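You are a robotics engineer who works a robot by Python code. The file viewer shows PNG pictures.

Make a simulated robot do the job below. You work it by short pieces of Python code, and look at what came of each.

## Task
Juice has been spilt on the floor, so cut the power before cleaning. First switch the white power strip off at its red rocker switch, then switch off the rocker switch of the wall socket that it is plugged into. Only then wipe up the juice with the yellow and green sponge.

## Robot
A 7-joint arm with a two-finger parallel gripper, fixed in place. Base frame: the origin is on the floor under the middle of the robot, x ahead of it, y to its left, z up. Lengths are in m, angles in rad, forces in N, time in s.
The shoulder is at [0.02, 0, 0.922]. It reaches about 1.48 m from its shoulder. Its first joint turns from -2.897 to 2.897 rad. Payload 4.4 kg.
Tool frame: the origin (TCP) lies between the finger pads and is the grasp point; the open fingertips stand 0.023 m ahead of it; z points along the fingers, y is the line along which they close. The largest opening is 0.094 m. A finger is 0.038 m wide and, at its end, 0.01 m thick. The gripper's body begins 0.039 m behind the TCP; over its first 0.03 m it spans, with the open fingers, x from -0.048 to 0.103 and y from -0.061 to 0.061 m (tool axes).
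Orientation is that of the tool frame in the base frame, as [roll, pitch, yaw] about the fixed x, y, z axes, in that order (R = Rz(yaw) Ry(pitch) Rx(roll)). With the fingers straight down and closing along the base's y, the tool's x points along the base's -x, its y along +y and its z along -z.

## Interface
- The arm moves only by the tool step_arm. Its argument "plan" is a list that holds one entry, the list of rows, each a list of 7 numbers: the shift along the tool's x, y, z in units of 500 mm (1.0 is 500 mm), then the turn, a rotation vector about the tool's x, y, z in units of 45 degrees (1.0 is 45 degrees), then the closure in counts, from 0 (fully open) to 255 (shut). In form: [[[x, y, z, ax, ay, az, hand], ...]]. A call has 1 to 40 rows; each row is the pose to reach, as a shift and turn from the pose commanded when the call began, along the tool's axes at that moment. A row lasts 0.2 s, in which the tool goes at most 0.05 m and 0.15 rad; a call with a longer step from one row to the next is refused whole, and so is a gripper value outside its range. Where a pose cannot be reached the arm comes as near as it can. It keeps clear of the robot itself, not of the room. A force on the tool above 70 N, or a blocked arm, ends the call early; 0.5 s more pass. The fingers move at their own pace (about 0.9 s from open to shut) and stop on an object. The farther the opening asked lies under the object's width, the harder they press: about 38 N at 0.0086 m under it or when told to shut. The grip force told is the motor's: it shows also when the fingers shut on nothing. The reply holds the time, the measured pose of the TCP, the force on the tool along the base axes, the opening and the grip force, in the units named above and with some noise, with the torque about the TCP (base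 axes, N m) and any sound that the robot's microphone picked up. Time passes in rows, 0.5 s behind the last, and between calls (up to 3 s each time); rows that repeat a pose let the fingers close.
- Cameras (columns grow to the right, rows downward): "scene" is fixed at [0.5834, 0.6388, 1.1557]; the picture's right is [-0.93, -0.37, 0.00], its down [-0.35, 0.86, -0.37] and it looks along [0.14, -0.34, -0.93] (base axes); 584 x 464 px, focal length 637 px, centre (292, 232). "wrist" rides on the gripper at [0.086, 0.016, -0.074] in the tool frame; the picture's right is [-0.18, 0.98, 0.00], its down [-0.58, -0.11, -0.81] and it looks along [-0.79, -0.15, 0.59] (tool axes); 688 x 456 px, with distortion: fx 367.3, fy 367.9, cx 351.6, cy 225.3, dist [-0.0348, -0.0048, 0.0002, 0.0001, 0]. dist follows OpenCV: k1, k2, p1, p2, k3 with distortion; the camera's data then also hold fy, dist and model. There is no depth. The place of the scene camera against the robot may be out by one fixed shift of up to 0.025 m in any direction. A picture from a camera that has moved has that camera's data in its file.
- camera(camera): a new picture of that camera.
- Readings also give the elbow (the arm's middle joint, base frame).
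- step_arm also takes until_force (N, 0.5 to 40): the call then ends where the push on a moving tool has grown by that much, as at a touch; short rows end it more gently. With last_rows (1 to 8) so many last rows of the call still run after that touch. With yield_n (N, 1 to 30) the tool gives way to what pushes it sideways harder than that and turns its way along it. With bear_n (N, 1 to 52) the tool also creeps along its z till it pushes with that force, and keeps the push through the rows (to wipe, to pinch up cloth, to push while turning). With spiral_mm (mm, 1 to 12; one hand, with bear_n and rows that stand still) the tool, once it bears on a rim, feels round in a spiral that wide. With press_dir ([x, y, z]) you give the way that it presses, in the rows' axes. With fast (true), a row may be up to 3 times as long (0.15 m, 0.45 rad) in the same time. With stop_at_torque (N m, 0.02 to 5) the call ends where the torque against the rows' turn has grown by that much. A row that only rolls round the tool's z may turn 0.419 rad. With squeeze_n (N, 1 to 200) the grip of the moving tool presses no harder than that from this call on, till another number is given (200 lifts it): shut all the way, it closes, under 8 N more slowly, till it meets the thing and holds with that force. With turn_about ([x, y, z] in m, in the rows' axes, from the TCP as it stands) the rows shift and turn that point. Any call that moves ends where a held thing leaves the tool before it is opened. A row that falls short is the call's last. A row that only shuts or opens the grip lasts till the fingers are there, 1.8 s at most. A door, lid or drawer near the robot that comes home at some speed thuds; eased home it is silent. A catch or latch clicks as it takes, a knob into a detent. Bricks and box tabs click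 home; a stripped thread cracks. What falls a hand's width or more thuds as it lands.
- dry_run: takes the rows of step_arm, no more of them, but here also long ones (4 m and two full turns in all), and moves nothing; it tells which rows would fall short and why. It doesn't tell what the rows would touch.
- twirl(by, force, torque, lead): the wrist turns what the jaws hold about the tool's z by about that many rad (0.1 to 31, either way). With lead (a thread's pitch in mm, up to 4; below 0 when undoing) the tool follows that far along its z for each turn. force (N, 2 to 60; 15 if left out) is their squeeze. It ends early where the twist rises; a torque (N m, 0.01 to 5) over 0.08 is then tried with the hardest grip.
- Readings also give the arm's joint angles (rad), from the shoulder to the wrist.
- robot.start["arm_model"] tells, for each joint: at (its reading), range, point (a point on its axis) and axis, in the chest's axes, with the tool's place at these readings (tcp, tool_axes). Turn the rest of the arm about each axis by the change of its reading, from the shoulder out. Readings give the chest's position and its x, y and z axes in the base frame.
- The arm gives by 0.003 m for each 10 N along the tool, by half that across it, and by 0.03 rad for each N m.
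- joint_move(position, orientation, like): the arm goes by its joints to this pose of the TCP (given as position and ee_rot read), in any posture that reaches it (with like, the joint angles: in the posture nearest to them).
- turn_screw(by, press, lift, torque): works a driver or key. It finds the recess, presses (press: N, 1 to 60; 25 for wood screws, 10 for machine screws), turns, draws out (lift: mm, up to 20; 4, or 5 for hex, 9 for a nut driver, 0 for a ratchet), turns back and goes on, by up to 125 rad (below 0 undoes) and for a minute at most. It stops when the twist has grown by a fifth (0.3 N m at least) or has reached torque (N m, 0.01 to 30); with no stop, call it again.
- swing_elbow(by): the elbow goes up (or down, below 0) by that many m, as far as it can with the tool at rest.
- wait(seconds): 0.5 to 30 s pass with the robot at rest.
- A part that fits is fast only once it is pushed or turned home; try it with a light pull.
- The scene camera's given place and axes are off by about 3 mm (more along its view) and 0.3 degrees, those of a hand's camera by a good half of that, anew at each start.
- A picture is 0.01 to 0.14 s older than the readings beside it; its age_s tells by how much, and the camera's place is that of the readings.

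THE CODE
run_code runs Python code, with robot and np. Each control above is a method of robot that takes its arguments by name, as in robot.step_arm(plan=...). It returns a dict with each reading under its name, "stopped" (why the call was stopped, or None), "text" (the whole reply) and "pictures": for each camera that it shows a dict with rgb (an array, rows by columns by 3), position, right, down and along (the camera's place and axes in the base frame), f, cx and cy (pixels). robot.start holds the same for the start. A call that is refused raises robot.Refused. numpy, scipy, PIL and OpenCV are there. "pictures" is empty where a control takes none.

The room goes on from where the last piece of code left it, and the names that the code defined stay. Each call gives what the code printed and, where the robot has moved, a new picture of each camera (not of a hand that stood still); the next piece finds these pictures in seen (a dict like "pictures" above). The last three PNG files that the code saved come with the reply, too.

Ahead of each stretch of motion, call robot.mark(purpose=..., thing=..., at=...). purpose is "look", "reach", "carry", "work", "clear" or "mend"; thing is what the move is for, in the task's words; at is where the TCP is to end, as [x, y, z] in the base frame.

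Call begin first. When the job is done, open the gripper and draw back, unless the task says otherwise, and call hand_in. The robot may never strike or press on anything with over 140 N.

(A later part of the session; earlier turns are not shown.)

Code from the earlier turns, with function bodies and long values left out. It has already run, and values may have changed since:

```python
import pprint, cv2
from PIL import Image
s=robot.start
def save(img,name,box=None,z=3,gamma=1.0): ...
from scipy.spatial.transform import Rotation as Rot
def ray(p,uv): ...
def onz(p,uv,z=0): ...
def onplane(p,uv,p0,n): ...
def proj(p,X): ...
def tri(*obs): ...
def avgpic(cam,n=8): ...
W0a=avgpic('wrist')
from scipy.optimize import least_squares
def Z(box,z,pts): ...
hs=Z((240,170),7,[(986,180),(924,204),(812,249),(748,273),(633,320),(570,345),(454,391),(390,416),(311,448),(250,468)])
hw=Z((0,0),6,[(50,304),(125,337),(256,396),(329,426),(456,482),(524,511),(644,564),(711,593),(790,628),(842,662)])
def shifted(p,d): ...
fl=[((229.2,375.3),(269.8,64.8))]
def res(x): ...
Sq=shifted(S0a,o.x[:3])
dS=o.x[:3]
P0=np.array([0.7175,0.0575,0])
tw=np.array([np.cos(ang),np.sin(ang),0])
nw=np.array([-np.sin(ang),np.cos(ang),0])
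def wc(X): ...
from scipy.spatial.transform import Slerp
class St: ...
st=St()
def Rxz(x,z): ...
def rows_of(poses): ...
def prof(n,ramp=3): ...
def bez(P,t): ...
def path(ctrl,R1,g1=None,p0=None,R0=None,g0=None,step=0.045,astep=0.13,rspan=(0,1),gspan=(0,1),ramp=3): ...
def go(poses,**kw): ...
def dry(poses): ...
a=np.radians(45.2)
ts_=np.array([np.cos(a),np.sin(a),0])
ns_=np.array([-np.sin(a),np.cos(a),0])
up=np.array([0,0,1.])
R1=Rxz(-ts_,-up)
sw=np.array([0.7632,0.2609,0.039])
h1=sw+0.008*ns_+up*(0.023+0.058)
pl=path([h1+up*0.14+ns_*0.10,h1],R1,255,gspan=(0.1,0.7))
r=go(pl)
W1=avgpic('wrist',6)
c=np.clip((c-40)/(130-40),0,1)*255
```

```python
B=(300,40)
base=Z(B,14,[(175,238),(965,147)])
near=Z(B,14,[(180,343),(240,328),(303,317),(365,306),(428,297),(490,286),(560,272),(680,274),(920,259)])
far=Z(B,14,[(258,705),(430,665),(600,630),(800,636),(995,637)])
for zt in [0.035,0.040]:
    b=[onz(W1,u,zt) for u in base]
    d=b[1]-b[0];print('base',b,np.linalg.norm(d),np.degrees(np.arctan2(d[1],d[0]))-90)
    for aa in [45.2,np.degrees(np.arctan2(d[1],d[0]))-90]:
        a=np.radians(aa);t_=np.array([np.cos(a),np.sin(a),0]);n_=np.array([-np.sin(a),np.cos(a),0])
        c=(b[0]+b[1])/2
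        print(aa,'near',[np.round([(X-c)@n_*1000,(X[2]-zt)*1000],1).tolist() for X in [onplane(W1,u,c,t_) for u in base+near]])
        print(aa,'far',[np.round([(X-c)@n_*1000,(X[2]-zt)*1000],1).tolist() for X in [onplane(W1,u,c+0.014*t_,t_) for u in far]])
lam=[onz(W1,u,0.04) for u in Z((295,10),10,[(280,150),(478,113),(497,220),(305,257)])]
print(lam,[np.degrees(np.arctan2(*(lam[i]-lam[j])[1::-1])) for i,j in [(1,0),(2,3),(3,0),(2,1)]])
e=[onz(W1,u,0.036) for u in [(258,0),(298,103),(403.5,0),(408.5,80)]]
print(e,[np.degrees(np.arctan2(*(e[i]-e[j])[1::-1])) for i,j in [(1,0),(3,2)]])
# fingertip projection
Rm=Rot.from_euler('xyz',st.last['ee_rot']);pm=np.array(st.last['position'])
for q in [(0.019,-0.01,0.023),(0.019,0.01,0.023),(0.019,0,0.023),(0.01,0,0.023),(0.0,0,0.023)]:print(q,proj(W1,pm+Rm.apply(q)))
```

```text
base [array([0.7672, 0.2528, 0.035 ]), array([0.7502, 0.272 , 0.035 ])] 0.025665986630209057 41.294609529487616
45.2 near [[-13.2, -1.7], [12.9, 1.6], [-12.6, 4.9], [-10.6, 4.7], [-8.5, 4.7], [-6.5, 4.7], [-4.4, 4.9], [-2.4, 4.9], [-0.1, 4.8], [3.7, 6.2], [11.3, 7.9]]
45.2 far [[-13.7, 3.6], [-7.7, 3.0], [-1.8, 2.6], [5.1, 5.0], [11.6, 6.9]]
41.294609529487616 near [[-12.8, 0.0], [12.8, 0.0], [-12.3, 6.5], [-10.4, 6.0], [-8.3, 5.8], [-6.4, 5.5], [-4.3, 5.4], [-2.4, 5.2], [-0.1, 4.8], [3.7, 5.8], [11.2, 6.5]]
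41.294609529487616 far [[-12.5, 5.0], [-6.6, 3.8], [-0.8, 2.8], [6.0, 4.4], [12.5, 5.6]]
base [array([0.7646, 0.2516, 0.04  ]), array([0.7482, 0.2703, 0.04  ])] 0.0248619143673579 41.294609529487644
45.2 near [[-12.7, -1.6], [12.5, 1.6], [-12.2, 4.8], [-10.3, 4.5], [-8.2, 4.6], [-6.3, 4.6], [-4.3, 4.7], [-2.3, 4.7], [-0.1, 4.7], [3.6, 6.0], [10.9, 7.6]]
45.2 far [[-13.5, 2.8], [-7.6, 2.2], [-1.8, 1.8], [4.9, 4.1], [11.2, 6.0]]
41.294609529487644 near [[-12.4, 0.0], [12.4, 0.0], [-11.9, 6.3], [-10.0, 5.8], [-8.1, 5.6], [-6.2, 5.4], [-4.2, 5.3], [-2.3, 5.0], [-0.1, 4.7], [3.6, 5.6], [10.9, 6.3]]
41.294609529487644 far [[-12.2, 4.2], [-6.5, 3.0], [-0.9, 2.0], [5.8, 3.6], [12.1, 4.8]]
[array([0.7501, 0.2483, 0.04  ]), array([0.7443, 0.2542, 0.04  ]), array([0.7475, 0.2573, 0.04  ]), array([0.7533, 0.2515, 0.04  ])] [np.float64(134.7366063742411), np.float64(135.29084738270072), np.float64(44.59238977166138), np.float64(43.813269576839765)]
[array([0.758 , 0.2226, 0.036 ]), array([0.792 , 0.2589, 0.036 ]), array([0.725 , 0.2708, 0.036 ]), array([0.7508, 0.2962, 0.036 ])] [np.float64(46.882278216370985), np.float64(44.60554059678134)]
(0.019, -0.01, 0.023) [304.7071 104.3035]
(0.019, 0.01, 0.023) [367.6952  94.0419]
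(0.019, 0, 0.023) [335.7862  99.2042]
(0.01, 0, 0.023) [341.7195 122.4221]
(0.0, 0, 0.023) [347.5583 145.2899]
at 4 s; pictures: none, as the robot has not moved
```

```python
rc=np.array([0.7564,0.261,0])+0.008*ts_
pp=rc+0.0135*ns_
print(pp,st.p)
robot.mark(purpose="reach",thing="red rocker switch of the power strip",at=(pp+up*0.08).tolist())
r=go(path([pp+up*0.080],R1,step=0.02,ramp=2))
robot.mark(purpose="work",thing="red rocker switch of the power strip",at=(pp+up*0.065).tolist())
pl=[(pp+up*z,R1,255) for z in np.arange(0.078,0.0535,-0.002)]
zl=pl[-1][0][2]
pl+=[(pp+up*(zl+dz),R1,255) for dz in (0.012,0.04,0.06)]
r=go(pl,until_force=8,last_rows=3)
W2=avgpic('wrist',4)
save(W2['rgb'],'a.png',box=(270,0,400,140),z=8,gamma=0.7)
```

```text
[0.7525 0.2762 0.    ] [0.7575 0.2665 0.12  ]
time: 5.4
position: [0.7528, 0.2762, 0.0794]
ee_rot: [3.138, -0.001, -2.351]
contact_force: [0.2, -0.3, -0.4]
ft_torque: [-0.01, -0.04, 0.01]
opening: 0.0
finger_force: 29.1
joint angles: [-0.361, 1.321, 0.527, 1.14, 0.016, 0.155, -0.445]
elbow: [0.62, 0.2232, 0.8676]
joints allow a turn about the tool's z of: [3.316, -2.443]
chest position: [-0.0009, 0.0, 0.9221]
chest axes: [[1.0, 0.0, 0.0], [0.0, 1.0, 0.0], [0.0, 0.0, 1.0]]
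time: 9.0
position: [0.7518, 0.2755, 0.1231]
ee_rot: [3.14, -0.001, -2.351]
contact_force: [-0.7, 0.3, 0.2]
ft_torque: [-0.01, -0.05, -0.02]
opening: 0.0
finger_force: 29.0
joint angles: [-0.361, 1.244, 0.546, 1.199, 0.016, 0.154, -0.443]
elbow: [0.6183, 0.2258, 0.9151]
joints allow a turn about the tool's z of: [3.316, -2.443]
a touch in row 11; it went on from row 14
chest position: [-0.0009, 0.0, 0.9221]
chest axes: [[1.0, 0.0, 0.0], [0.0, 1.0, 0.0], [0.0, 0.0, 1.0]]
heard: click
at 9 s; pictures: scene, wrist, a.png
```

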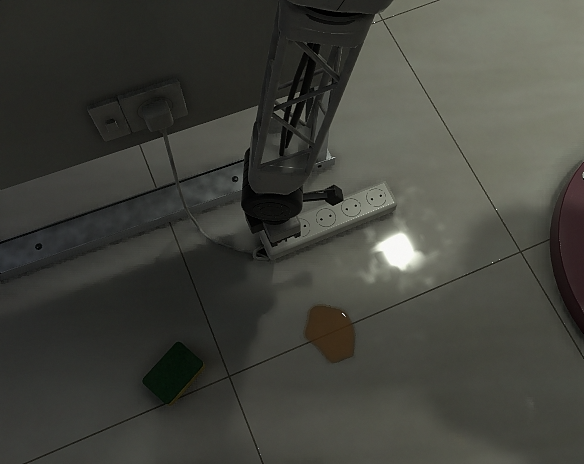

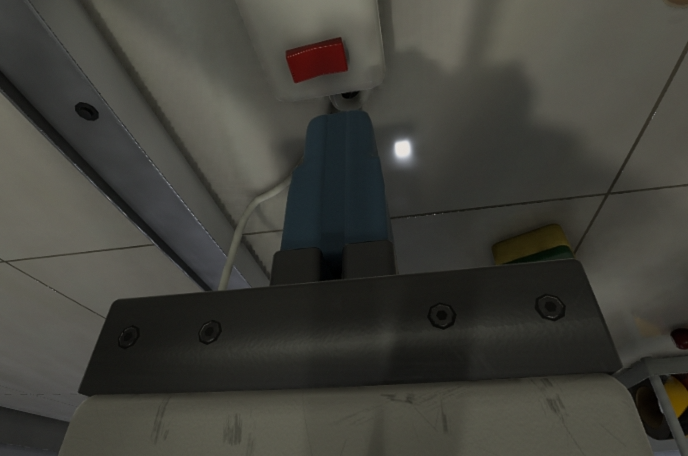

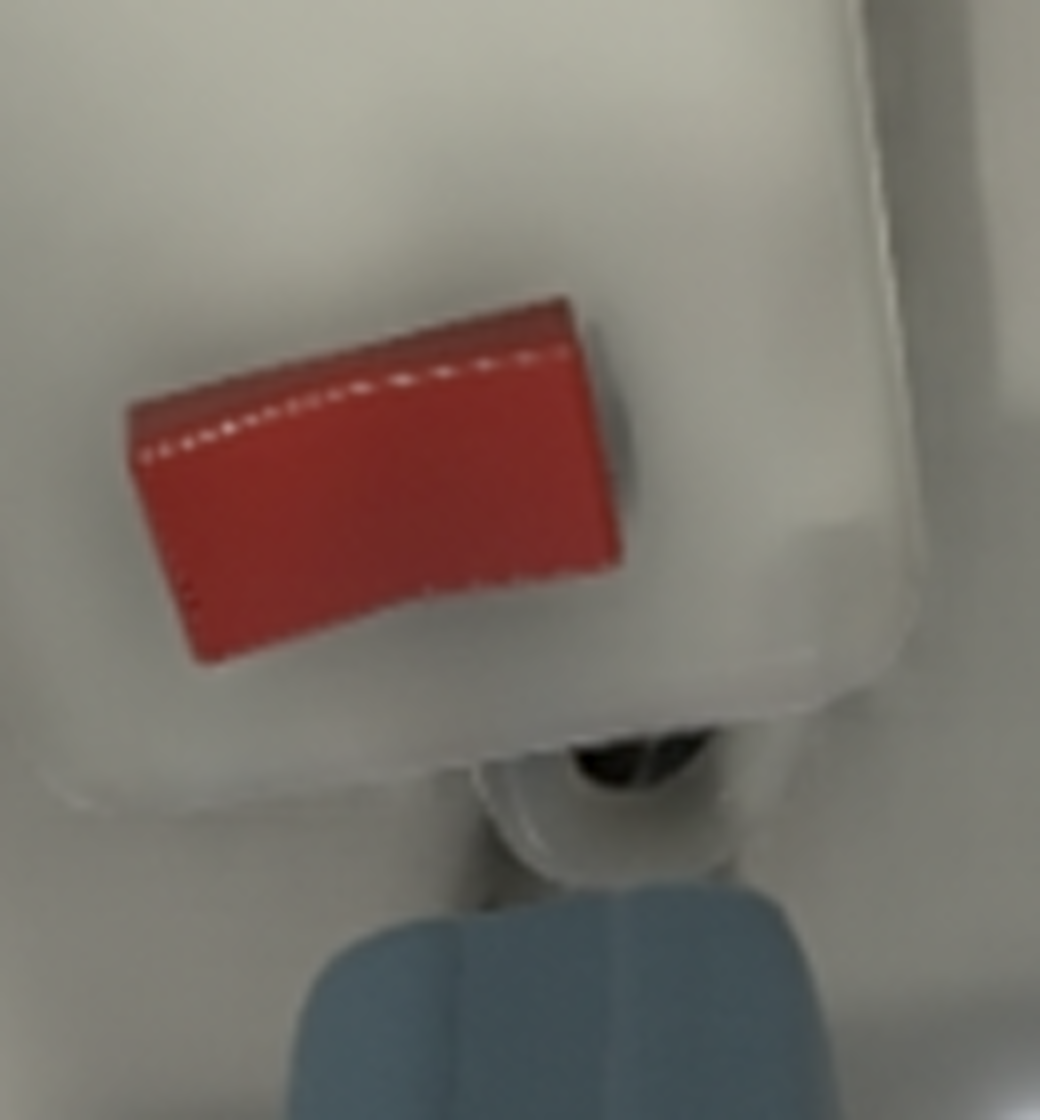

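```python
am=s['arm_model'];ch=np.array(s['chest position'])
def fk(q):
    pts=[np.array(p,float) for p in am['point']]+[np.array(am['tcp'])];ax=[np.array(a,float) for a in am['axis']]
    R=Rot.from_matrix(np.array(am['tool_axes']).T)
    for i in range(7):
        r=Rot.from_rotvec(ax[i]/np.linalg.norm(ax[i])*(q[i]-am['at'][i]))
        for j in range(i+1,8): pts[j]=pts[i]+r.apply(pts[j]-pts[i])
        for j in range(i+1,7): ax[j]=r.apply(ax[j])
        R=r*R
    return [p+ch for p in pts],R
def ik(p,R,q0):
    lo,hi=np.array(am['range']).T
    def f(q):
        P,Q=fk(q);return np.r_[P[-1]-p,0.3*(Q*R.inv()).as_rotvec(),0.003*(q-q0)]
    o=least_squares(f,np.clip(q0,lo+1e-3,hi-1e-3),bounds=(lo,hi));return o.x,np.abs(o.fun[:6]).max()
def W(t,n,z): return P0+t*tw+n*nw+z*up
al=np.radians(20);zt=-nw*np.cos(al)-up*np.sin(al)
R2=Rxz(-tw,zt)
wr=W(0.368,0.022,0.405)
h2=wr-zt*(0.023+0.065)
pl=path([W(0.22,0.19,0.33),h2],R2,255,rspan=(0.0,1))
print(len(pl),h2);dry(pl)
q=np.array(st.last['joint angles'])
for p,R,g in pl:
    q,e=ik(p,R,q);P,_=fk(q);print(np.round(q,2),round(e,4),wc(p),wc(P[5]),wc(P[3]))
```

```text
13 [0.9163 0.3844 0.4351]
every row is in reach
[-0.37  1.21  0.59  1.18 -0.17  0.15 -0.26] 0.0001 [0.1752 0.1387 0.1313] [0.1751 0.1435 0.3082] [0.0374 0.1982 0.9163]
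[-0.39  1.08  0.8   1.05 -0.47  0.19  0.07] 0.0001 [0.1802 0.1433 0.1512] [0.18   0.1599 0.3274] [0.0151 0.2213 0.9281]
[-0.42  0.94  1.03  0.9  -0.75  0.28  0.36] 0.0001 [0.1895 0.1495 0.1827] [0.189  0.1845 0.3562] [-0.0155  0.253   0.9438]
[-0.46  0.84  1.17  0.8  -0.94  0.38  0.57] 0.0 [0.2019 0.1543 0.2174] [0.201  0.2095 0.3856] [-0.0368  0.28    0.9602]
[-0.49  0.77  1.24  0.75 -1.06  0.48  0.7 ] 0.0 [0.2165 0.1569 0.2514] [0.2155 0.2314 0.412 ] [-0.0489  0.3007  0.9751]
[-0.52  0.73  1.28  0.72 -1.15  0.59  0.79] 0.0 [0.2334 0.1568 0.2845] [0.2323 0.2496 0.4352] [-0.0548  0.3166  0.9872]
[-0.54  0.7   1.3   0.7  -1.22  0.7   0.84] 0.0 [0.2527 0.1539 0.316 ] [0.2516 0.2638 0.4548] [-0.0565  0.3285  0.9958]
[-0.56  0.7   1.29  0.67 -1.28  0.81  0.88] 0.0 [0.2742 0.1483 0.3458] [0.2732 0.2736 0.4707] [-0.0549  0.3368  1.    ]
[-0.57  0.7   1.28  0.64 -1.34  0.92  0.9 ] 0.0 [0.2976 0.1398 0.3733] [0.2968 0.2789 0.4827] [-0.0506  0.3418  0.9995]
[-0.57  0.73  1.25  0.6  -1.4   1.02  0.91] 0.0 [0.3227 0.1287 0.3984] [0.3221 0.2797 0.4907] [-0.044   0.3437  0.9943]
[-0.58  0.76  1.23  0.56 -1.45  1.11  0.91] 0.0 [0.3463 0.1167 0.4187] [0.346  0.2766 0.4946] [-0.0366  0.343   0.9855]
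[-0.57  0.79  1.2   0.54 -1.48  1.17  0.91] 0.0 [0.3616 0.1083 0.4305] [0.3615 0.2729 0.4956] [-0.0313  0.3415  0.978 ]
[-0.57  0.8   1.19  0.53 -1.5   1.19  0.9 ] 0.0 [0.368  0.1047 0.4351] [0.368  0.271  0.4956] [-0.029   0.3407  0.9745]
at 9 s; pictures: scene, wrist
```

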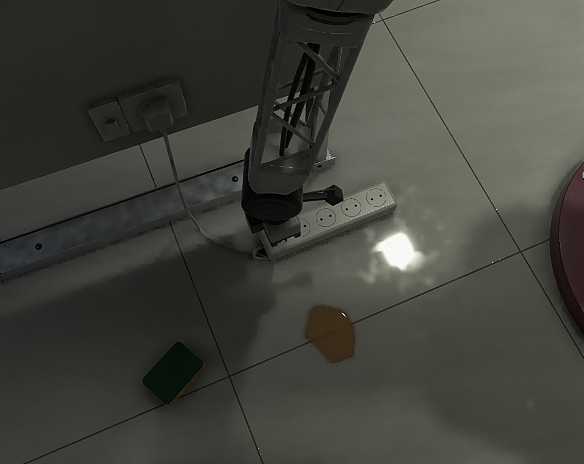

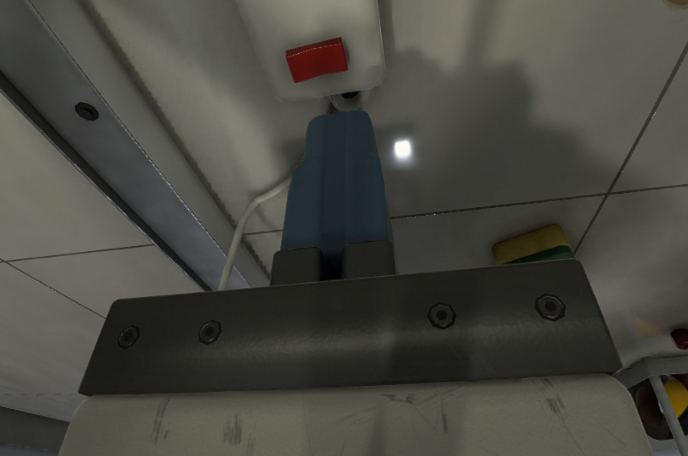

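```python
robot.mark(purpose="reach",thing="rocker switch of the wall socket",at=h2.tolist())
r=go(pl)
W3=avgpic('wrist',8)
print(proj(W3,wr))
save(W3['rgb'],'a.png',box=(220,0,460,160),z=5,gamma=0.7)
```

```text
time: 12.1
position: [0.9168, 0.3858, 0.436]
ee_rot: [-1.922, 0.001, -2.39]
contact_force: [-0.2, -0.2, 0.2]
ft_torque: [0.04, 0.0, -0.01]
opening: 0.0
finger_force: 29.4
joint angles: [-0.576, 0.85, 1.014, 0.724, -1.525, 1.183, 0.976]
elbow: [0.4944, 0.3028, 1.0003]
joints allow a turn about the tool's z of: [2.269, -4.014]
chest position: [-0.0009, 0.0, 0.9221]
chest axes: [[1.0, 0.0, 0.0], [0.0, 1.0, 0.0], [0.0, 0.0, 1.0]]
[350.6003  46.5766]
at 12 s; pictures: scene, wrist, a.png
```

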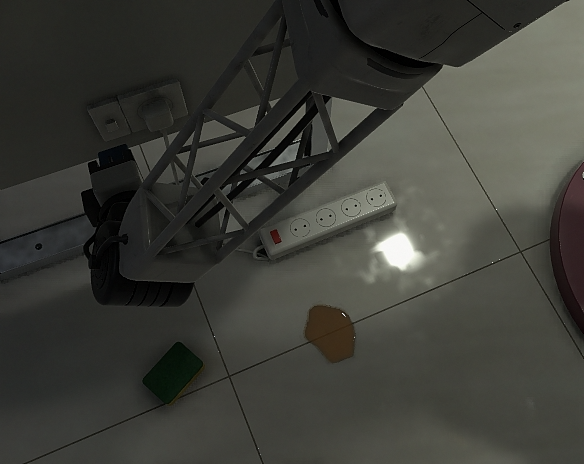

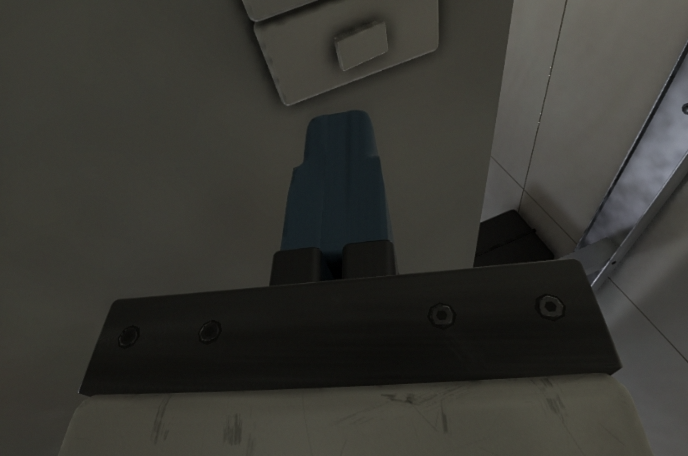

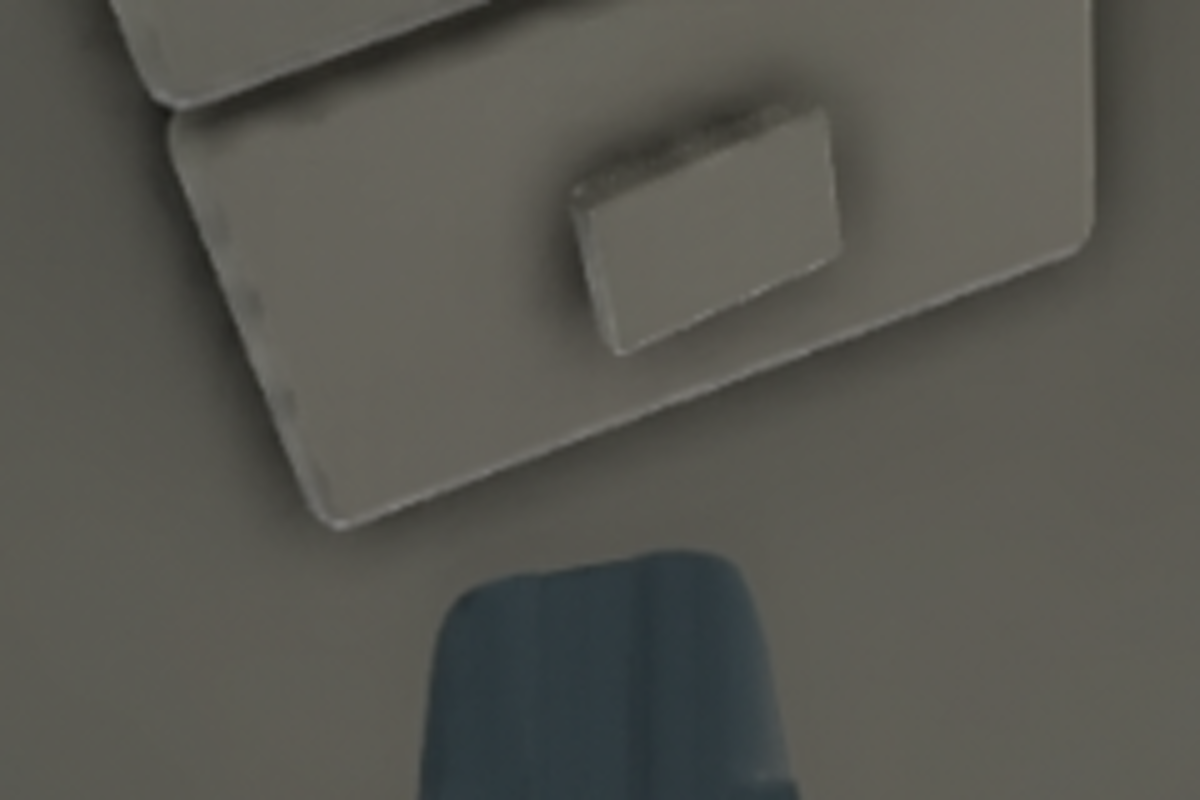

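```python
w=Z((220,0),5,[(590,210),(622,354),(842,254),(826,108),(340,528),(1090,245),(180,125)])
sc=Z((80,70),10,[(355,522),(255,552),(295,622),(388,588),(84,405),(262,716),(372,308)])
for nm,a_,b_ in zip(['top near','top far','bot far','bot near','plate top far','plate bot far','plate top near'],w,sc):
    X,e=tri((W3,a_),(Sq,b_));print(nm,wc(X),np.round(e,4))
print('profile near',[wc(onplane(W3,u,W(0.361,0,0),tw)) for u in [w[0],w[3]]])
print('profile far',[wc(onplane(W3,u,W(0.376,0,0),tw)) for u in [w[1],w[2]]])
print('plate far',[wc(onplane(W3,u,W(0.388,0,0),tw)) for u in [w[4],w[5]]])
S3=shifted(avgpic('scene',8),dS)
Rm=Rot.from_euler('xyz',st.last['ee_rot']);pm=np.array(st.last['position'])
box=(70,85,170,185);z=10
a=(255*(S3['rgb'][box[1]:box[3],box[0]:box[2]]/255)**0.45).astype(np.uint8);a=cv2.resize(a,None,fx=z,fy=z,interpolation=cv2.INTER_CUBIC)
for q in [(0.014,-0.009,0.023),(-0.014,-0.009,0.023),(0,-0.009,0.023)]:
    u=proj(S3,pm+Rm.apply(q));cv2.circle(a,(int((u[0]-box[0]+.5)*z),int((u[1]-box[1]+.5)*z)),4,(255,0,0),-1)
Image.fromarray(a).save('a.png')
```

```text
top near [0.3618 0.0217 0.4111] [0.0019 0.0019]
top far [0.3758 0.0217 0.4112] [0.0021 0.0021]
bot far [0.376  0.0183 0.387 ] [0.0022 0.0022]
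bot near [0.3625 0.0171 0.3864] [0.0022 0.0022]
plate top far [0.3882 0.0127 0.4417] [0.0021 0.0021]
plate bot far [0.3874 0.013  0.3579] [0.0027 0.0027]
plate top near [0.3482 0.011  0.4419] [0.0013 0.0013]
profile near [array([0.361 , 0.0274, 0.4117]), array([0.361 , 0.0248, 0.3882])]
profile far [array([0.376 , 0.0253, 0.4111]), array([0.376 , 0.0225, 0.3874])]
plate far [array([0.388 , 0.0167, 0.4412]), array([0.388 , 0.0168, 0.3581])]
at 12 s; pictures: a.png
```

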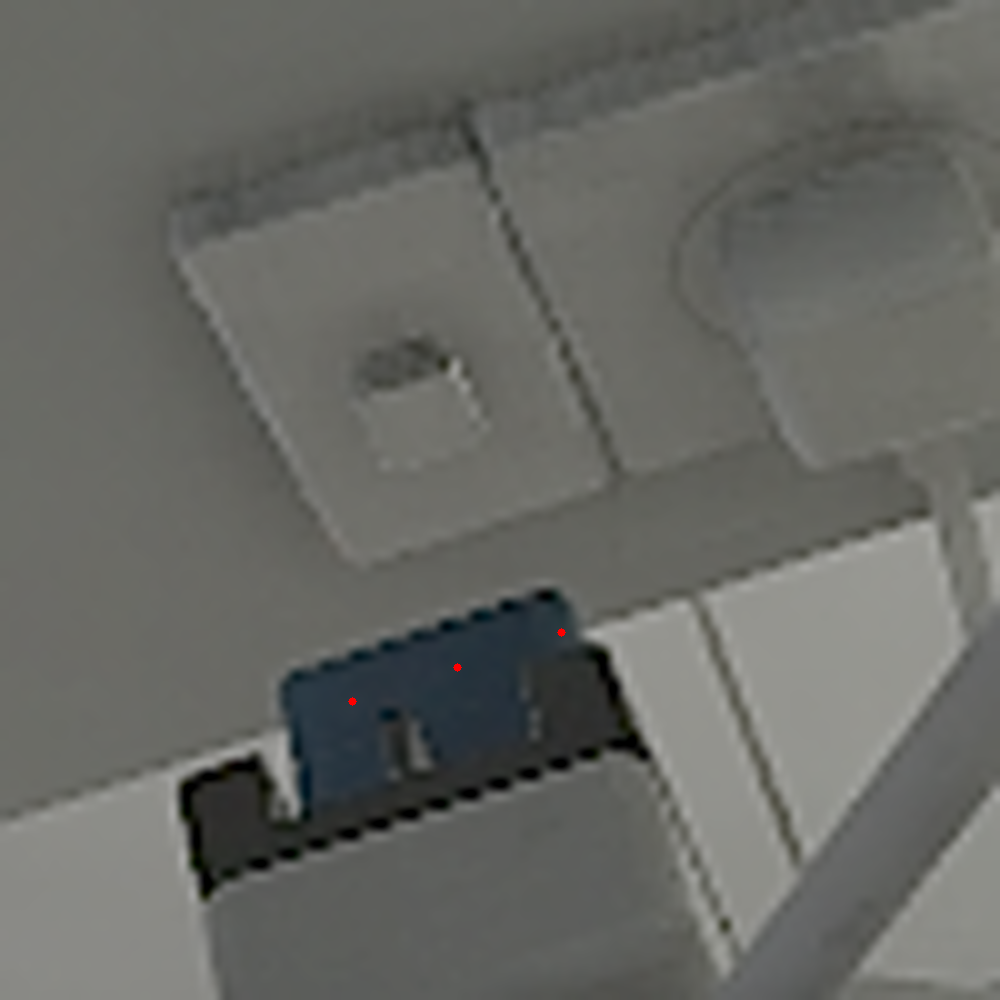

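```python
pre=W(0.370,0.058,0.4118)
robot.mark(purpose="reach",thing="rocker switch of the wall socket",at=pre.tolist())
r=go(path([W(0.370,0.075,0.413),pre],R2,step=0.02,ramp=2))
robot.mark(purpose="work",thing="rocker switch of the wall socket",at=W(0.370,0.042,0.4118).tolist())
pl=[(W(0.370,n,0.4118),R2,255) for n in np.arange(0.056,0.0295,-0.002)]
pe=pl[-1][0]
pl+=[(pe+nw*d+up*dz,R2,255) for d,dz in ((0.012,0),(0.04,0.004),(0.06,0.008))]
r=go(pl,until_force=8,last_rows=3)
print(wc(st.p))
W4=avgpic('wrist',8)
save(W4['rgb'],'a.png',box=(220,0,460,160),z=5,gamma=0.7)
S4=shifted(avgpic('scene',8),dS)
save(S4['rgb'],'b.png',box=(80,70,200,150),z=10,gamma=0.5)
```

```text
time: 13.2
position: [0.9491, 0.3539, 0.4101]
ee_rot: [-1.922, -0.001, -2.39]
contact_force: [0.1, 0.9, -0.8]
ft_torque: [0.0, 0.02, 0.01]
opening: 0.0
finger_force: 29.7
joint angles: [-0.527, 0.909, 0.99, 0.682, -1.564, 1.157, 0.969]
elbow: [0.5117, 0.2863, 0.9754]
joints allow a turn about the tool's z of: [2.269, -4.014]
chest position: [-0.0009, 0.0, 0.9221]
chest axes: [[1.0, 0.0001, 0.0], [-0.0001, 1.0, 0.0], [0.0, 0.0, 1.0]]
time: 16.1
position: [0.9131, 0.3894, 0.4206]
ee_rot: [-1.921, 0.001, -2.389]
contact_force: [-0.9, -0.1, 0.2]
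ft_torque: [-0.02, 0.02, -0.01]
opening: 0.0
finger_force: 29.3
joint angles: [-0.579, 0.874, 1.005, 0.716, -1.527, 1.183, 0.986]
elbow: [0.4949, 0.3106, 0.9917]
joints allow a turn about the tool's z of: [2.269, -4.189]
a touch in row 7; it went on from row 15
chest position: [-0.0009, 0.0, 0.9221]
chest axes: [[1.0, -0.0001, 0.0], [0.0001, 1.0, 0.0], [0.0, 0.0, 1.0]]
heard: click
[0.369  0.1105 0.4206]
at 16 s; pictures: scene, wrist, a.png, b.png
```

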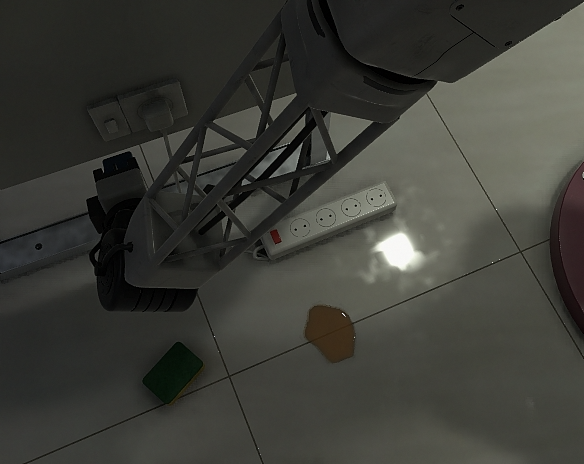

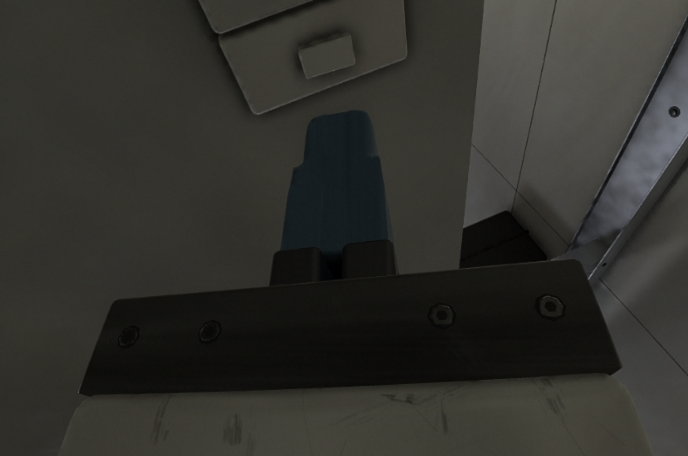

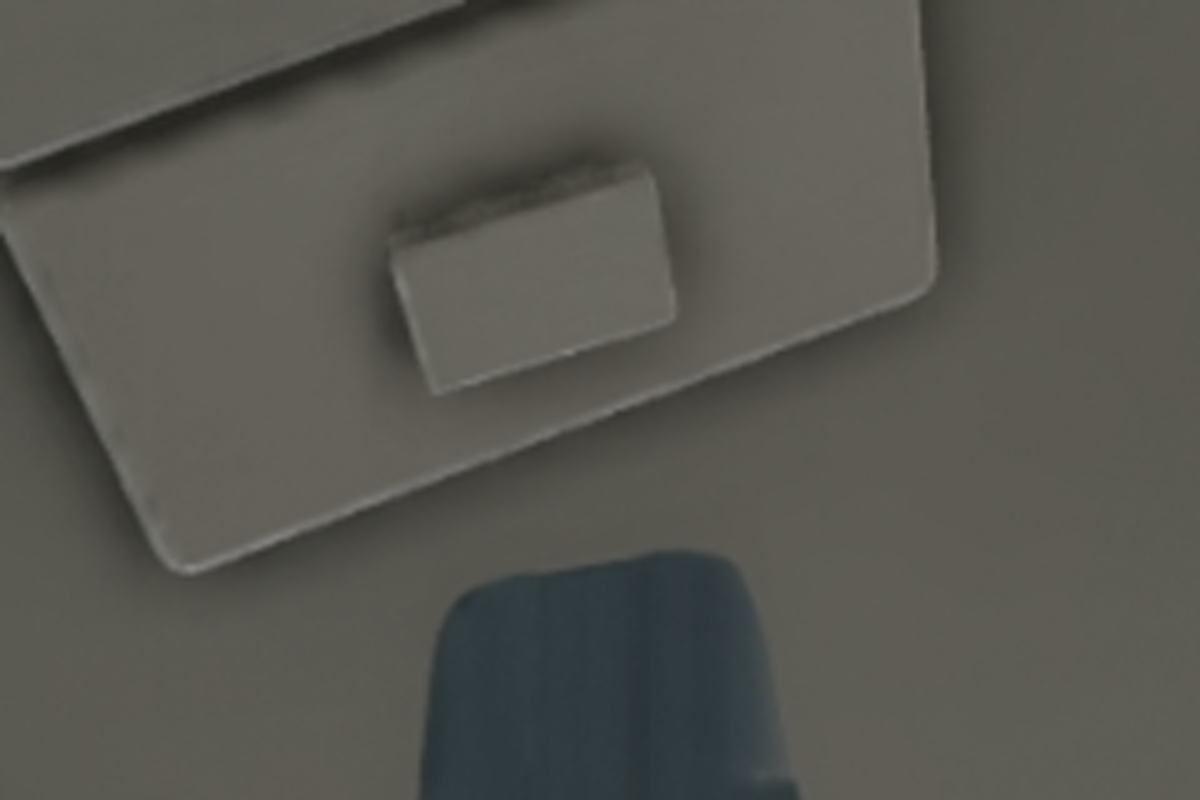

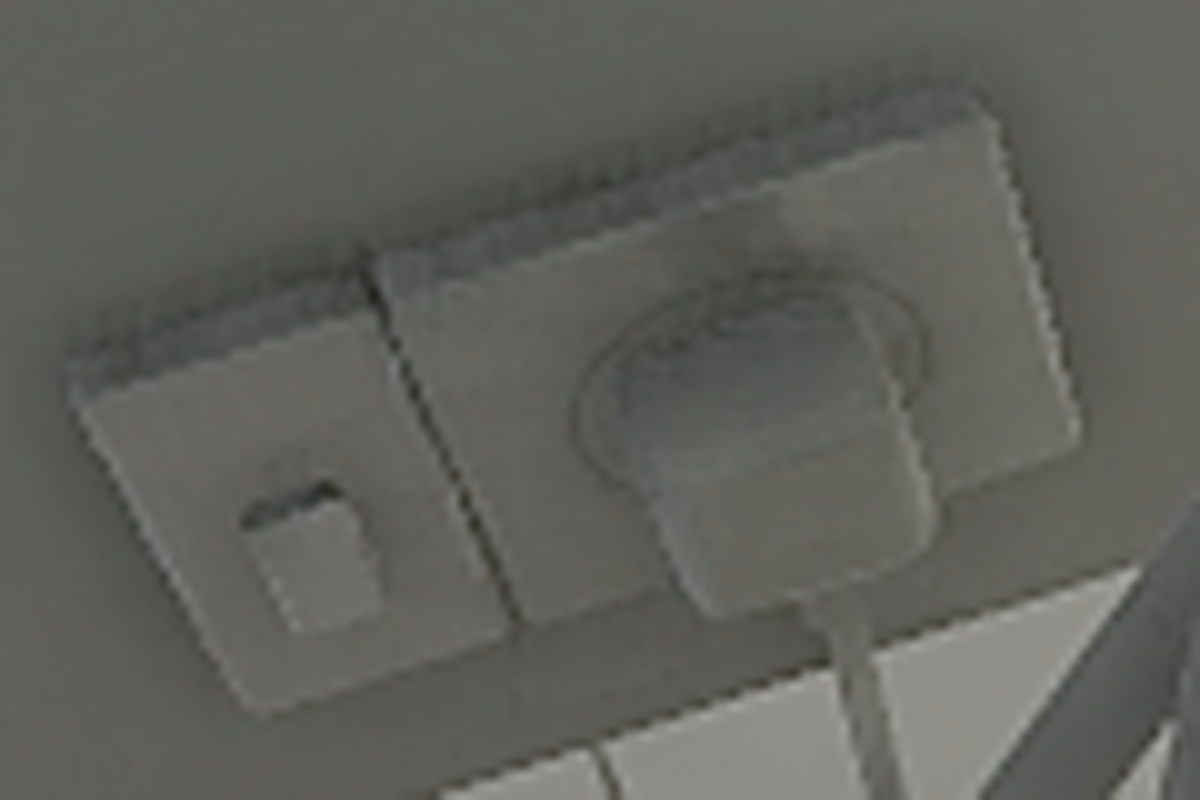

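```python
w=Z((220,0),5,[(436,395),(676,320),(190,574),(932,289)])
print('profile far',[wc(onplane(W4,u,W(0.376,0,0),tw)) for u in w[:2]])
print('plate far',[wc(onplane(W4,u,W(0.388,0,0),tw)) for u in w[2:]])
def ortho(p,c,half,z=0,res=0.0004):
    n=int(2*half/res);xs=c[0]-half+res*np.arange(n);ys=c[1]+half-res*np.arange(n)
    X,Y=np.meshgrid(xs,ys);P=np.stack([X,Y,np.full_like(X,z)],-1).reshape(-1,3)
    uv=proj(p,P).reshape(2,n,n).astype(np.float32)
    im=cv2.remap(np.array(p['rgb']).astype(np.float32),uv[0],uv[1],cv2.INTER_CUBIC)
    return np.clip(im,0,255),xs,ys
def grid(im,xs,ys,step=0.02,gamma=0.6):
    a=np.ascontiguousarray((255*(im/255)**gamma).astype(np.uint8))
    for x in np.arange(np.ceil(xs[0]/step)*step,xs[-1],step):
        i=int(np.argmin(abs(xs-x)));a[::4,i]=(0,200,255);cv2.putText(a,'%.2f'%x,(i-14,12),0,0.35,(255,255,0))
    for y in np.arange(np.ceil(ys[-1]/step)*step,ys[0],step):
        i=int(np.argmin(abs(ys-y)));a[i,::4]=(0,200,255);cv2.putText(a,'%.2f'%y,(2,i-2),0,0.35,(255,255,0))
    return a
Image.fromarray(np.hstack([grid(*ortho(p,(0.835,0.56),0.09,0.032,0.0003)) for p in (Sq,W0a)])).save('a.png')
Image.fromarray(np.hstack([grid(*ortho(p,(0.62,0.36),0.16,0.0,0.0005)) for p in (Sq,W0a)])).save('b.png')
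save(W2['rgb'],'c.png',box=(480,205,600,280),z=8,gamma=0.6)
for p in (Sq,W0a):
    im,xs,ys=ortho(p,(0.835,0.56),0.09,0.032,0.0003)
    m=((im[...,1]>1.45*im[...,0])).astype(np.uint8)
    c=max(cv2.findContours(m,cv2.RETR_EXTERNAL,cv2.CHAIN_APPROX_NONE)[0],key=cv2.contourArea)[:,0]
    print(cv2.minAreaRect(np.c_[xs[c[:,0]],ys[c[:,1]]].astype(np.float32)))
im,xs,ys=ortho(Sq,(0.62,0.36),0.12,0.0,0.0005)
m=(im[...,0]>1.4*im[...,2]).astype(np.uint8)
c=max(cv2.findContours(m,cv2.RETR_EXTERNAL,cv2.CHAIN_APPROX_NONE)[0],key=cv2.contourArea)[:,0]
pud=np.c_[xs[c[:,0]],ys[c[:,1]]]
print(cv2.minAreaRect(pud.astype(np.float32)),pud.min(0),pud.max(0))
print([onz(W2,u) for u in [(492,243),(557,223)]])
```

```text
profile far [array([0.376 , 0.0231, 0.4119]), array([0.376 , 0.0257, 0.3882])]
plate far [array([0.388 , 0.0173, 0.4405]), array([0.388 , 0.0168, 0.3583])]
((0.8353714346885681, 0.5638293027877808), (0.09656912833452225, 0.0650627613067627), 71.8725357055664)
((0.8320819139480591, 0.5618332028388977), (0.09243633598089218, 0.06441961228847504), 71.77116394042969)
((0.604176938533783, 0.3879346251487732), (0.09380140155553818, 0.10564163327217102), 15.25510311126709) [0.55  0.337] [0.6555 0.4365]
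[array([0.8492, 0.5136, 0.    ]), array([0.7932, 0.5363, 0.    ])]
at 16 s; pictures: a.png, b.png, c.png
```

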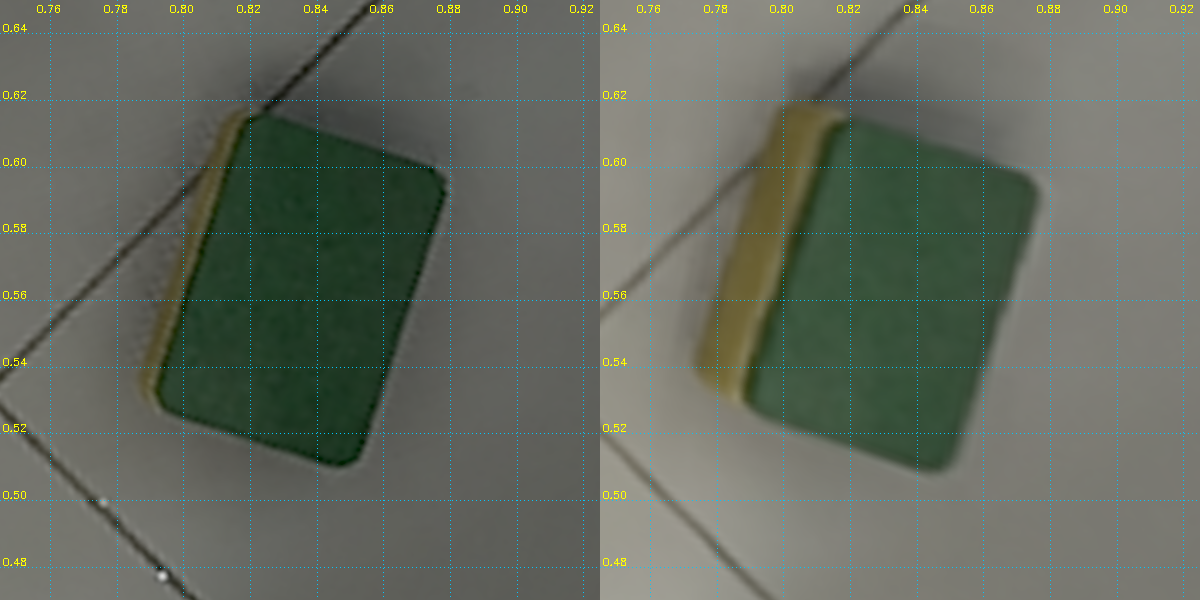

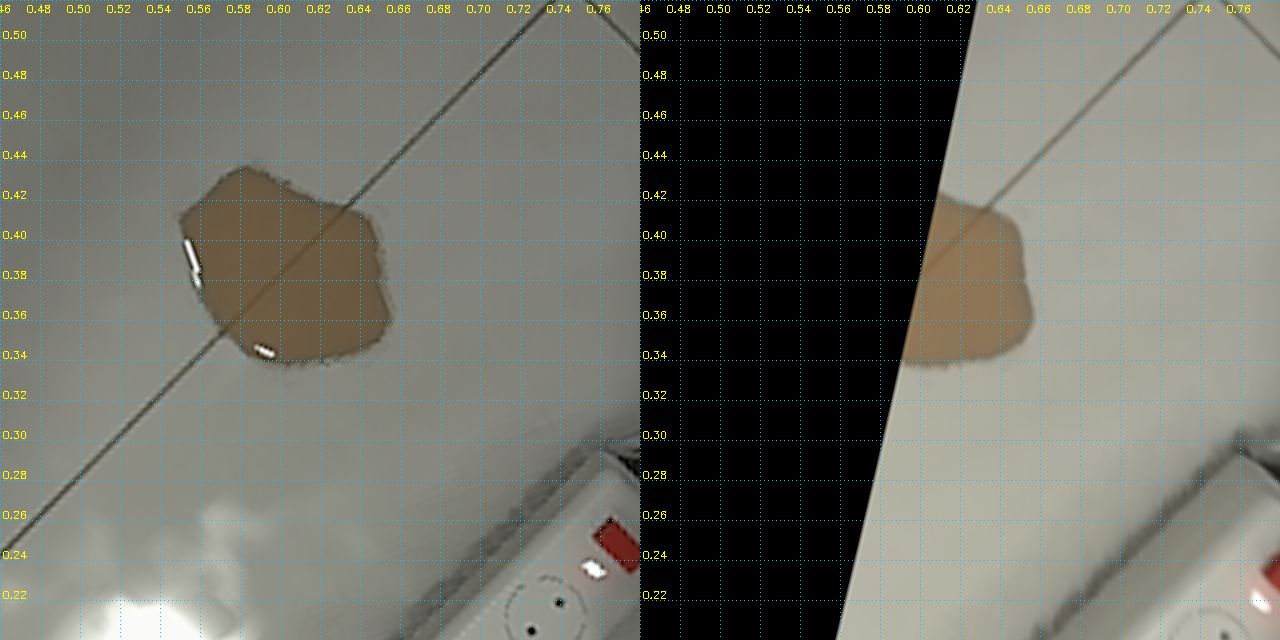

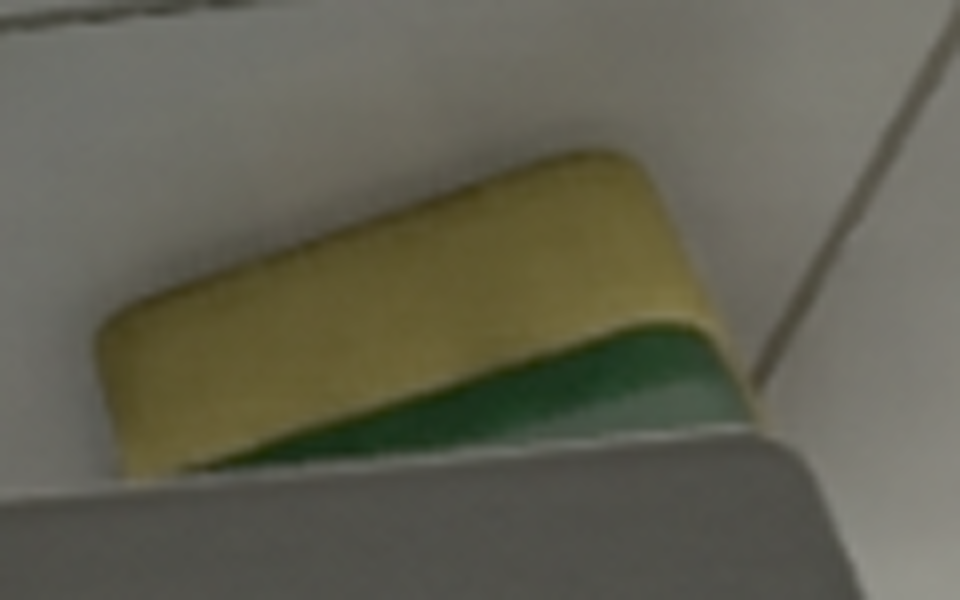

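```python
def Rdown(deg):
    a=np.radians(deg);return Rxz([-np.cos(a),-np.sin(a),0],-up)
R3=Rdown(71.8);sp=np.array([0.835,0.565,0])
h3=sp+up*0.10
pl=path([sp+up*0.30,h3],R3,0,rspan=(0,0.92),gspan=(0.15,0.75))
r=dry(pl)
if r.get('every row is in reach') is not None:
    robot.mark(purpose="reach",thing="yellow and green sponge",at=h3.tolist())
    r=go(pl)
    W5=avgpic('wrist',6)
    S5=shifted(avgpic('scene',4),dS)
    Image.fromarray(np.hstack([grid(*ortho(W5,(0.835,0.56),0.09,z,0.0003)) for z in (0.026,0.032)])).save('a.png')
```

```text
every row is in reach
time: 19.3
position: [0.8379, 0.5671, 0.1004]
ee_rot: [-3.14, 0.007, -1.884]
contact_force: [0.1, 0.2, -0.6]
ft_torque: [-0.01, -0.03, -0.01]
opening: 0.094
finger_force: 0.1
joint angles: [-0.606, 1.487, 0.421, 0.71, 0.003, 0.518, -0.653]
elbow: [0.5449, 0.3614, 0.7902]
joints allow a turn about the tool's z of: [3.665, -2.269]
chest position: [-0.0009, 0.0, 0.9221]
chest axes: [[1.0, -0.0001, 0.0], [0.0001, 1.0, 0.0], [0.0, 0.0, 1.0]]
at 19 s; pictures: scene, wrist, a.png
```

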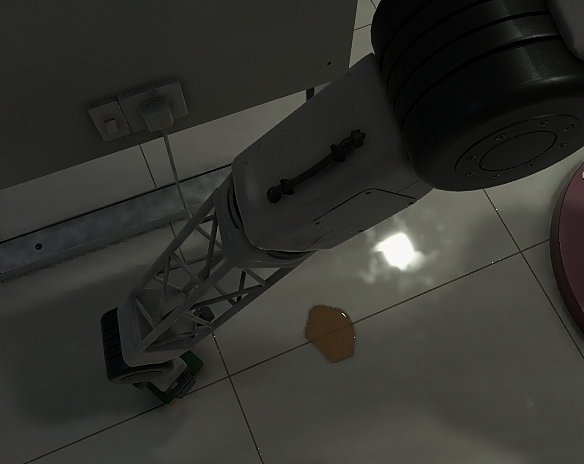

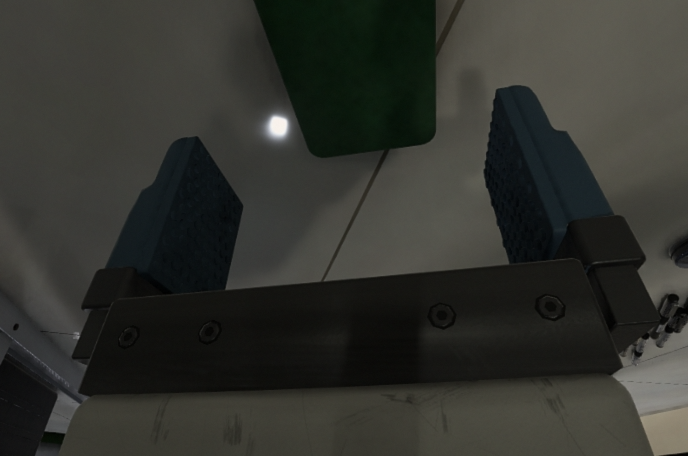

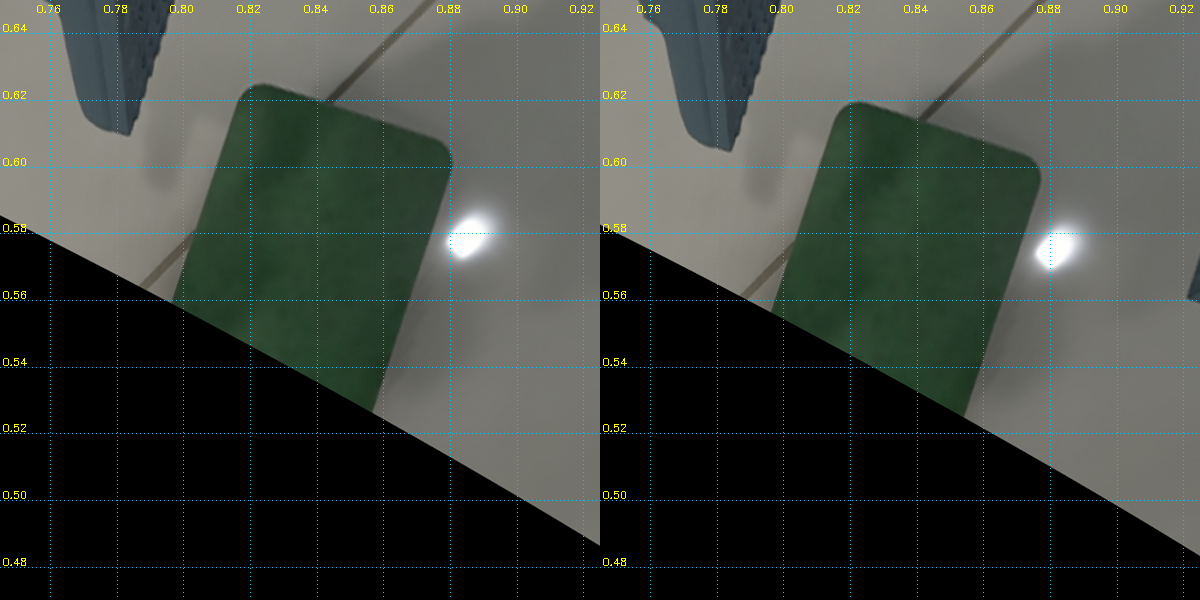

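```python
gp=np.array([0.8335,0.566,0.0335])
robot.mark(purpose="reach",thing="yellow and green sponge",at=gp.tolist())
pl=path([gp],R3,0,step=0.025,ramp=2)+[(gp,R3,255)]
r=go(pl,squeeze_n=25)
```

```text
time: 23.8
position: [0.8352, 0.5662, 0.0342]
ee_rot: [3.14, 0.001, -1.885]
contact_force: [-0.2, -0.6, 3.0]
ft_torque: [-0.02, 0.01, -0.01]
opening: 0.0316
finger_force: 15.8
joint angles: [-0.607, 1.632, 0.363, 0.599, 0.002, 0.546, -0.651]
elbow: [0.5348, 0.3556, 0.7191]
joints allow a turn about the tool's z of: [3.665, -2.269]
chest position: [-0.0009, 0.0, 0.9221]
chest axes: [[1.0, 0.0, 0.0], [0.0, 1.0, 0.0], [0.0, 0.0, 1.0]]
at 24 s; pictures: scene, wrist
```

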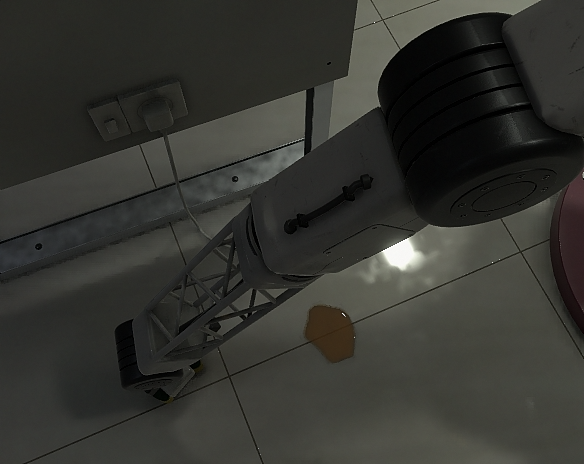

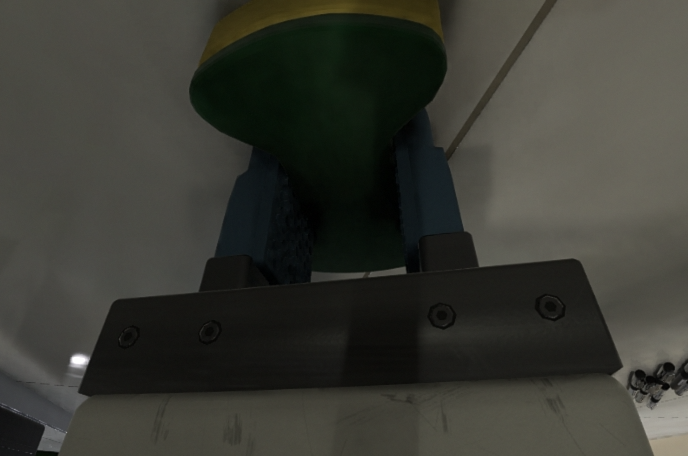

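```python
pc=np.array([0.603,0.388,0])
print('puddle t',((pud-pc[:2])@ts_[:2]).min(),((pud-pc[:2])@ts_[:2]).max(),'n',((pud-pc[:2])@ns_[:2]).min(),((pud-pc[:2])@ns_[:2]).max())
def PW(t,n,z): return pc+t*ts_+n*ns_+z*up
G=136
st0=PW(0.020,-0.085,0.046)
pl=path([gp+up*0.09,st0+up*0.08,st0],R1,G,g0=G,rspan=(0.1,0.9),step=0.04)
robot.mark(purpose="carry",thing="yellow and green sponge",at=st0.tolist())
r=go(pl)
print(r['stopped'])
```

```text
puddle t -0.048442690075845084 0.046666294971217395 n -0.06012592459583314 0.05380149454916594
time: 26.4
position: [0.6796, 0.3433, 0.0456]
ee_rot: [3.141, -0.001, -2.355]
contact_force: [0.4, -0.1, -0.5]
ft_torque: [-0.03, 0.02, 0.02]
opening: 0.0458
finger_force: 8.1
joint angles: [-0.48, 1.292, 0.696, 1.025, 0.003, 0.131, -0.311]
elbow: [0.5677, 0.2835, 0.8319]
joints allow a turn about the tool's z of: [3.316, -2.618]
chest position: [-0.0009, 0.0, 0.9221]
chest axes: [[1.0, 0.0, 0.0], [0.0, 1.0, 0.0], [0.0, 0.0, 1.0]]
None
at 26 s; pictures: scene, wrist
```

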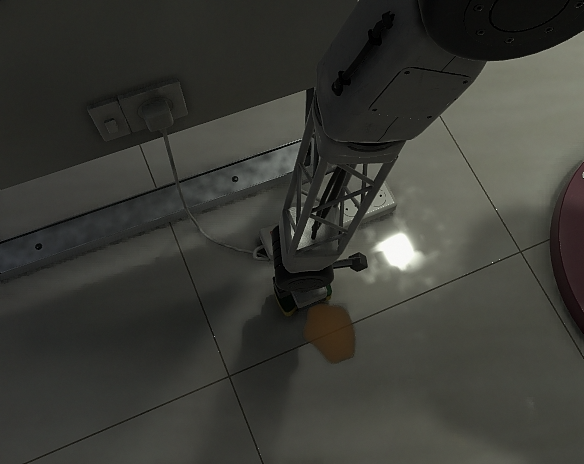

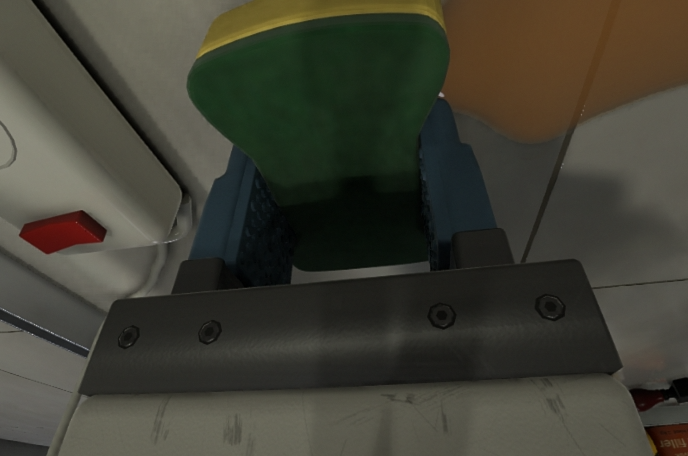

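```python
robot.mark(purpose="work",thing="juice, wiped with the sponge",at=PW(0.020,0.075,0.031).tolist())
r=go([(PW(0.020,-0.085,z),R1,G) for z in (0.042,0.038,0.035,0.033,0.031,0.0295,0.028)],until_force=4)
z0=st.p[2];print(z0)
if z0>0.027:
    pl=path([PW(0.020,0.075,z0)],R1,G,step=0.014,ramp=2)
    r=go(pl,bear_n=6)
    S6=shifted(avgpic('scene',4),dS)
    Image.fromarray(grid(*ortho(S6,(0.60,0.39),0.16,0.0,0.0004))).save('a.png')
```

```text
time: 28.1
position: [0.6793, 0.3436, 0.0338]
ee_rot: [-3.141, -0.001, -2.355]
contact_force: [0.9, 0.3, 1.8]
ft_torque: [-0.02, -0.01, 0.02]
opening: 0.046
finger_force: 8.6
joint angles: [-0.48, 1.312, 0.691, 1.007, 0.002, 0.133, -0.309]
elbow: [0.5633, 0.281, 0.8232]
joints allow a turn about the tool's z of: [3.316, -2.618]
chest position: [-0.0009, 0.0, 0.9221]
chest axes: [[1.0, 0.0, 0.0], [0.0, 1.0, 0.0], [0.0, 0.0, 1.0]]
stopped in row 6: the force on the tool changed by as much as was asked; the commanded pose now lies on the row's line, as far along as the tool got
0.0338
time: 31.3
position: [0.5636, 0.453, 0.0304]
ee_rot: [-3.14, -0.002, -2.355]
contact_force: [1.9, -2.6, 5.4]
ft_torque: [-0.09, -0.11, -0.01]
opening: 0.046
finger_force: 8.9
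joint angles: [-0.696, 1.292, 0.723, 1.045, -0.026, 0.082, -0.066]
elbow: [0.4857, 0.3911, 0.8254]
joints allow a turn about the tool's z of: [5.934, -5.76]
chest position: [-0.0009, 0.0, 0.9221]
chest axes: [[1.0, 0.0, 0.0], [0.0, 1.0, 0.0], [0.0, 0.0, 1.0]]
at 31 s; pictures: scene, wrist, a.png
```

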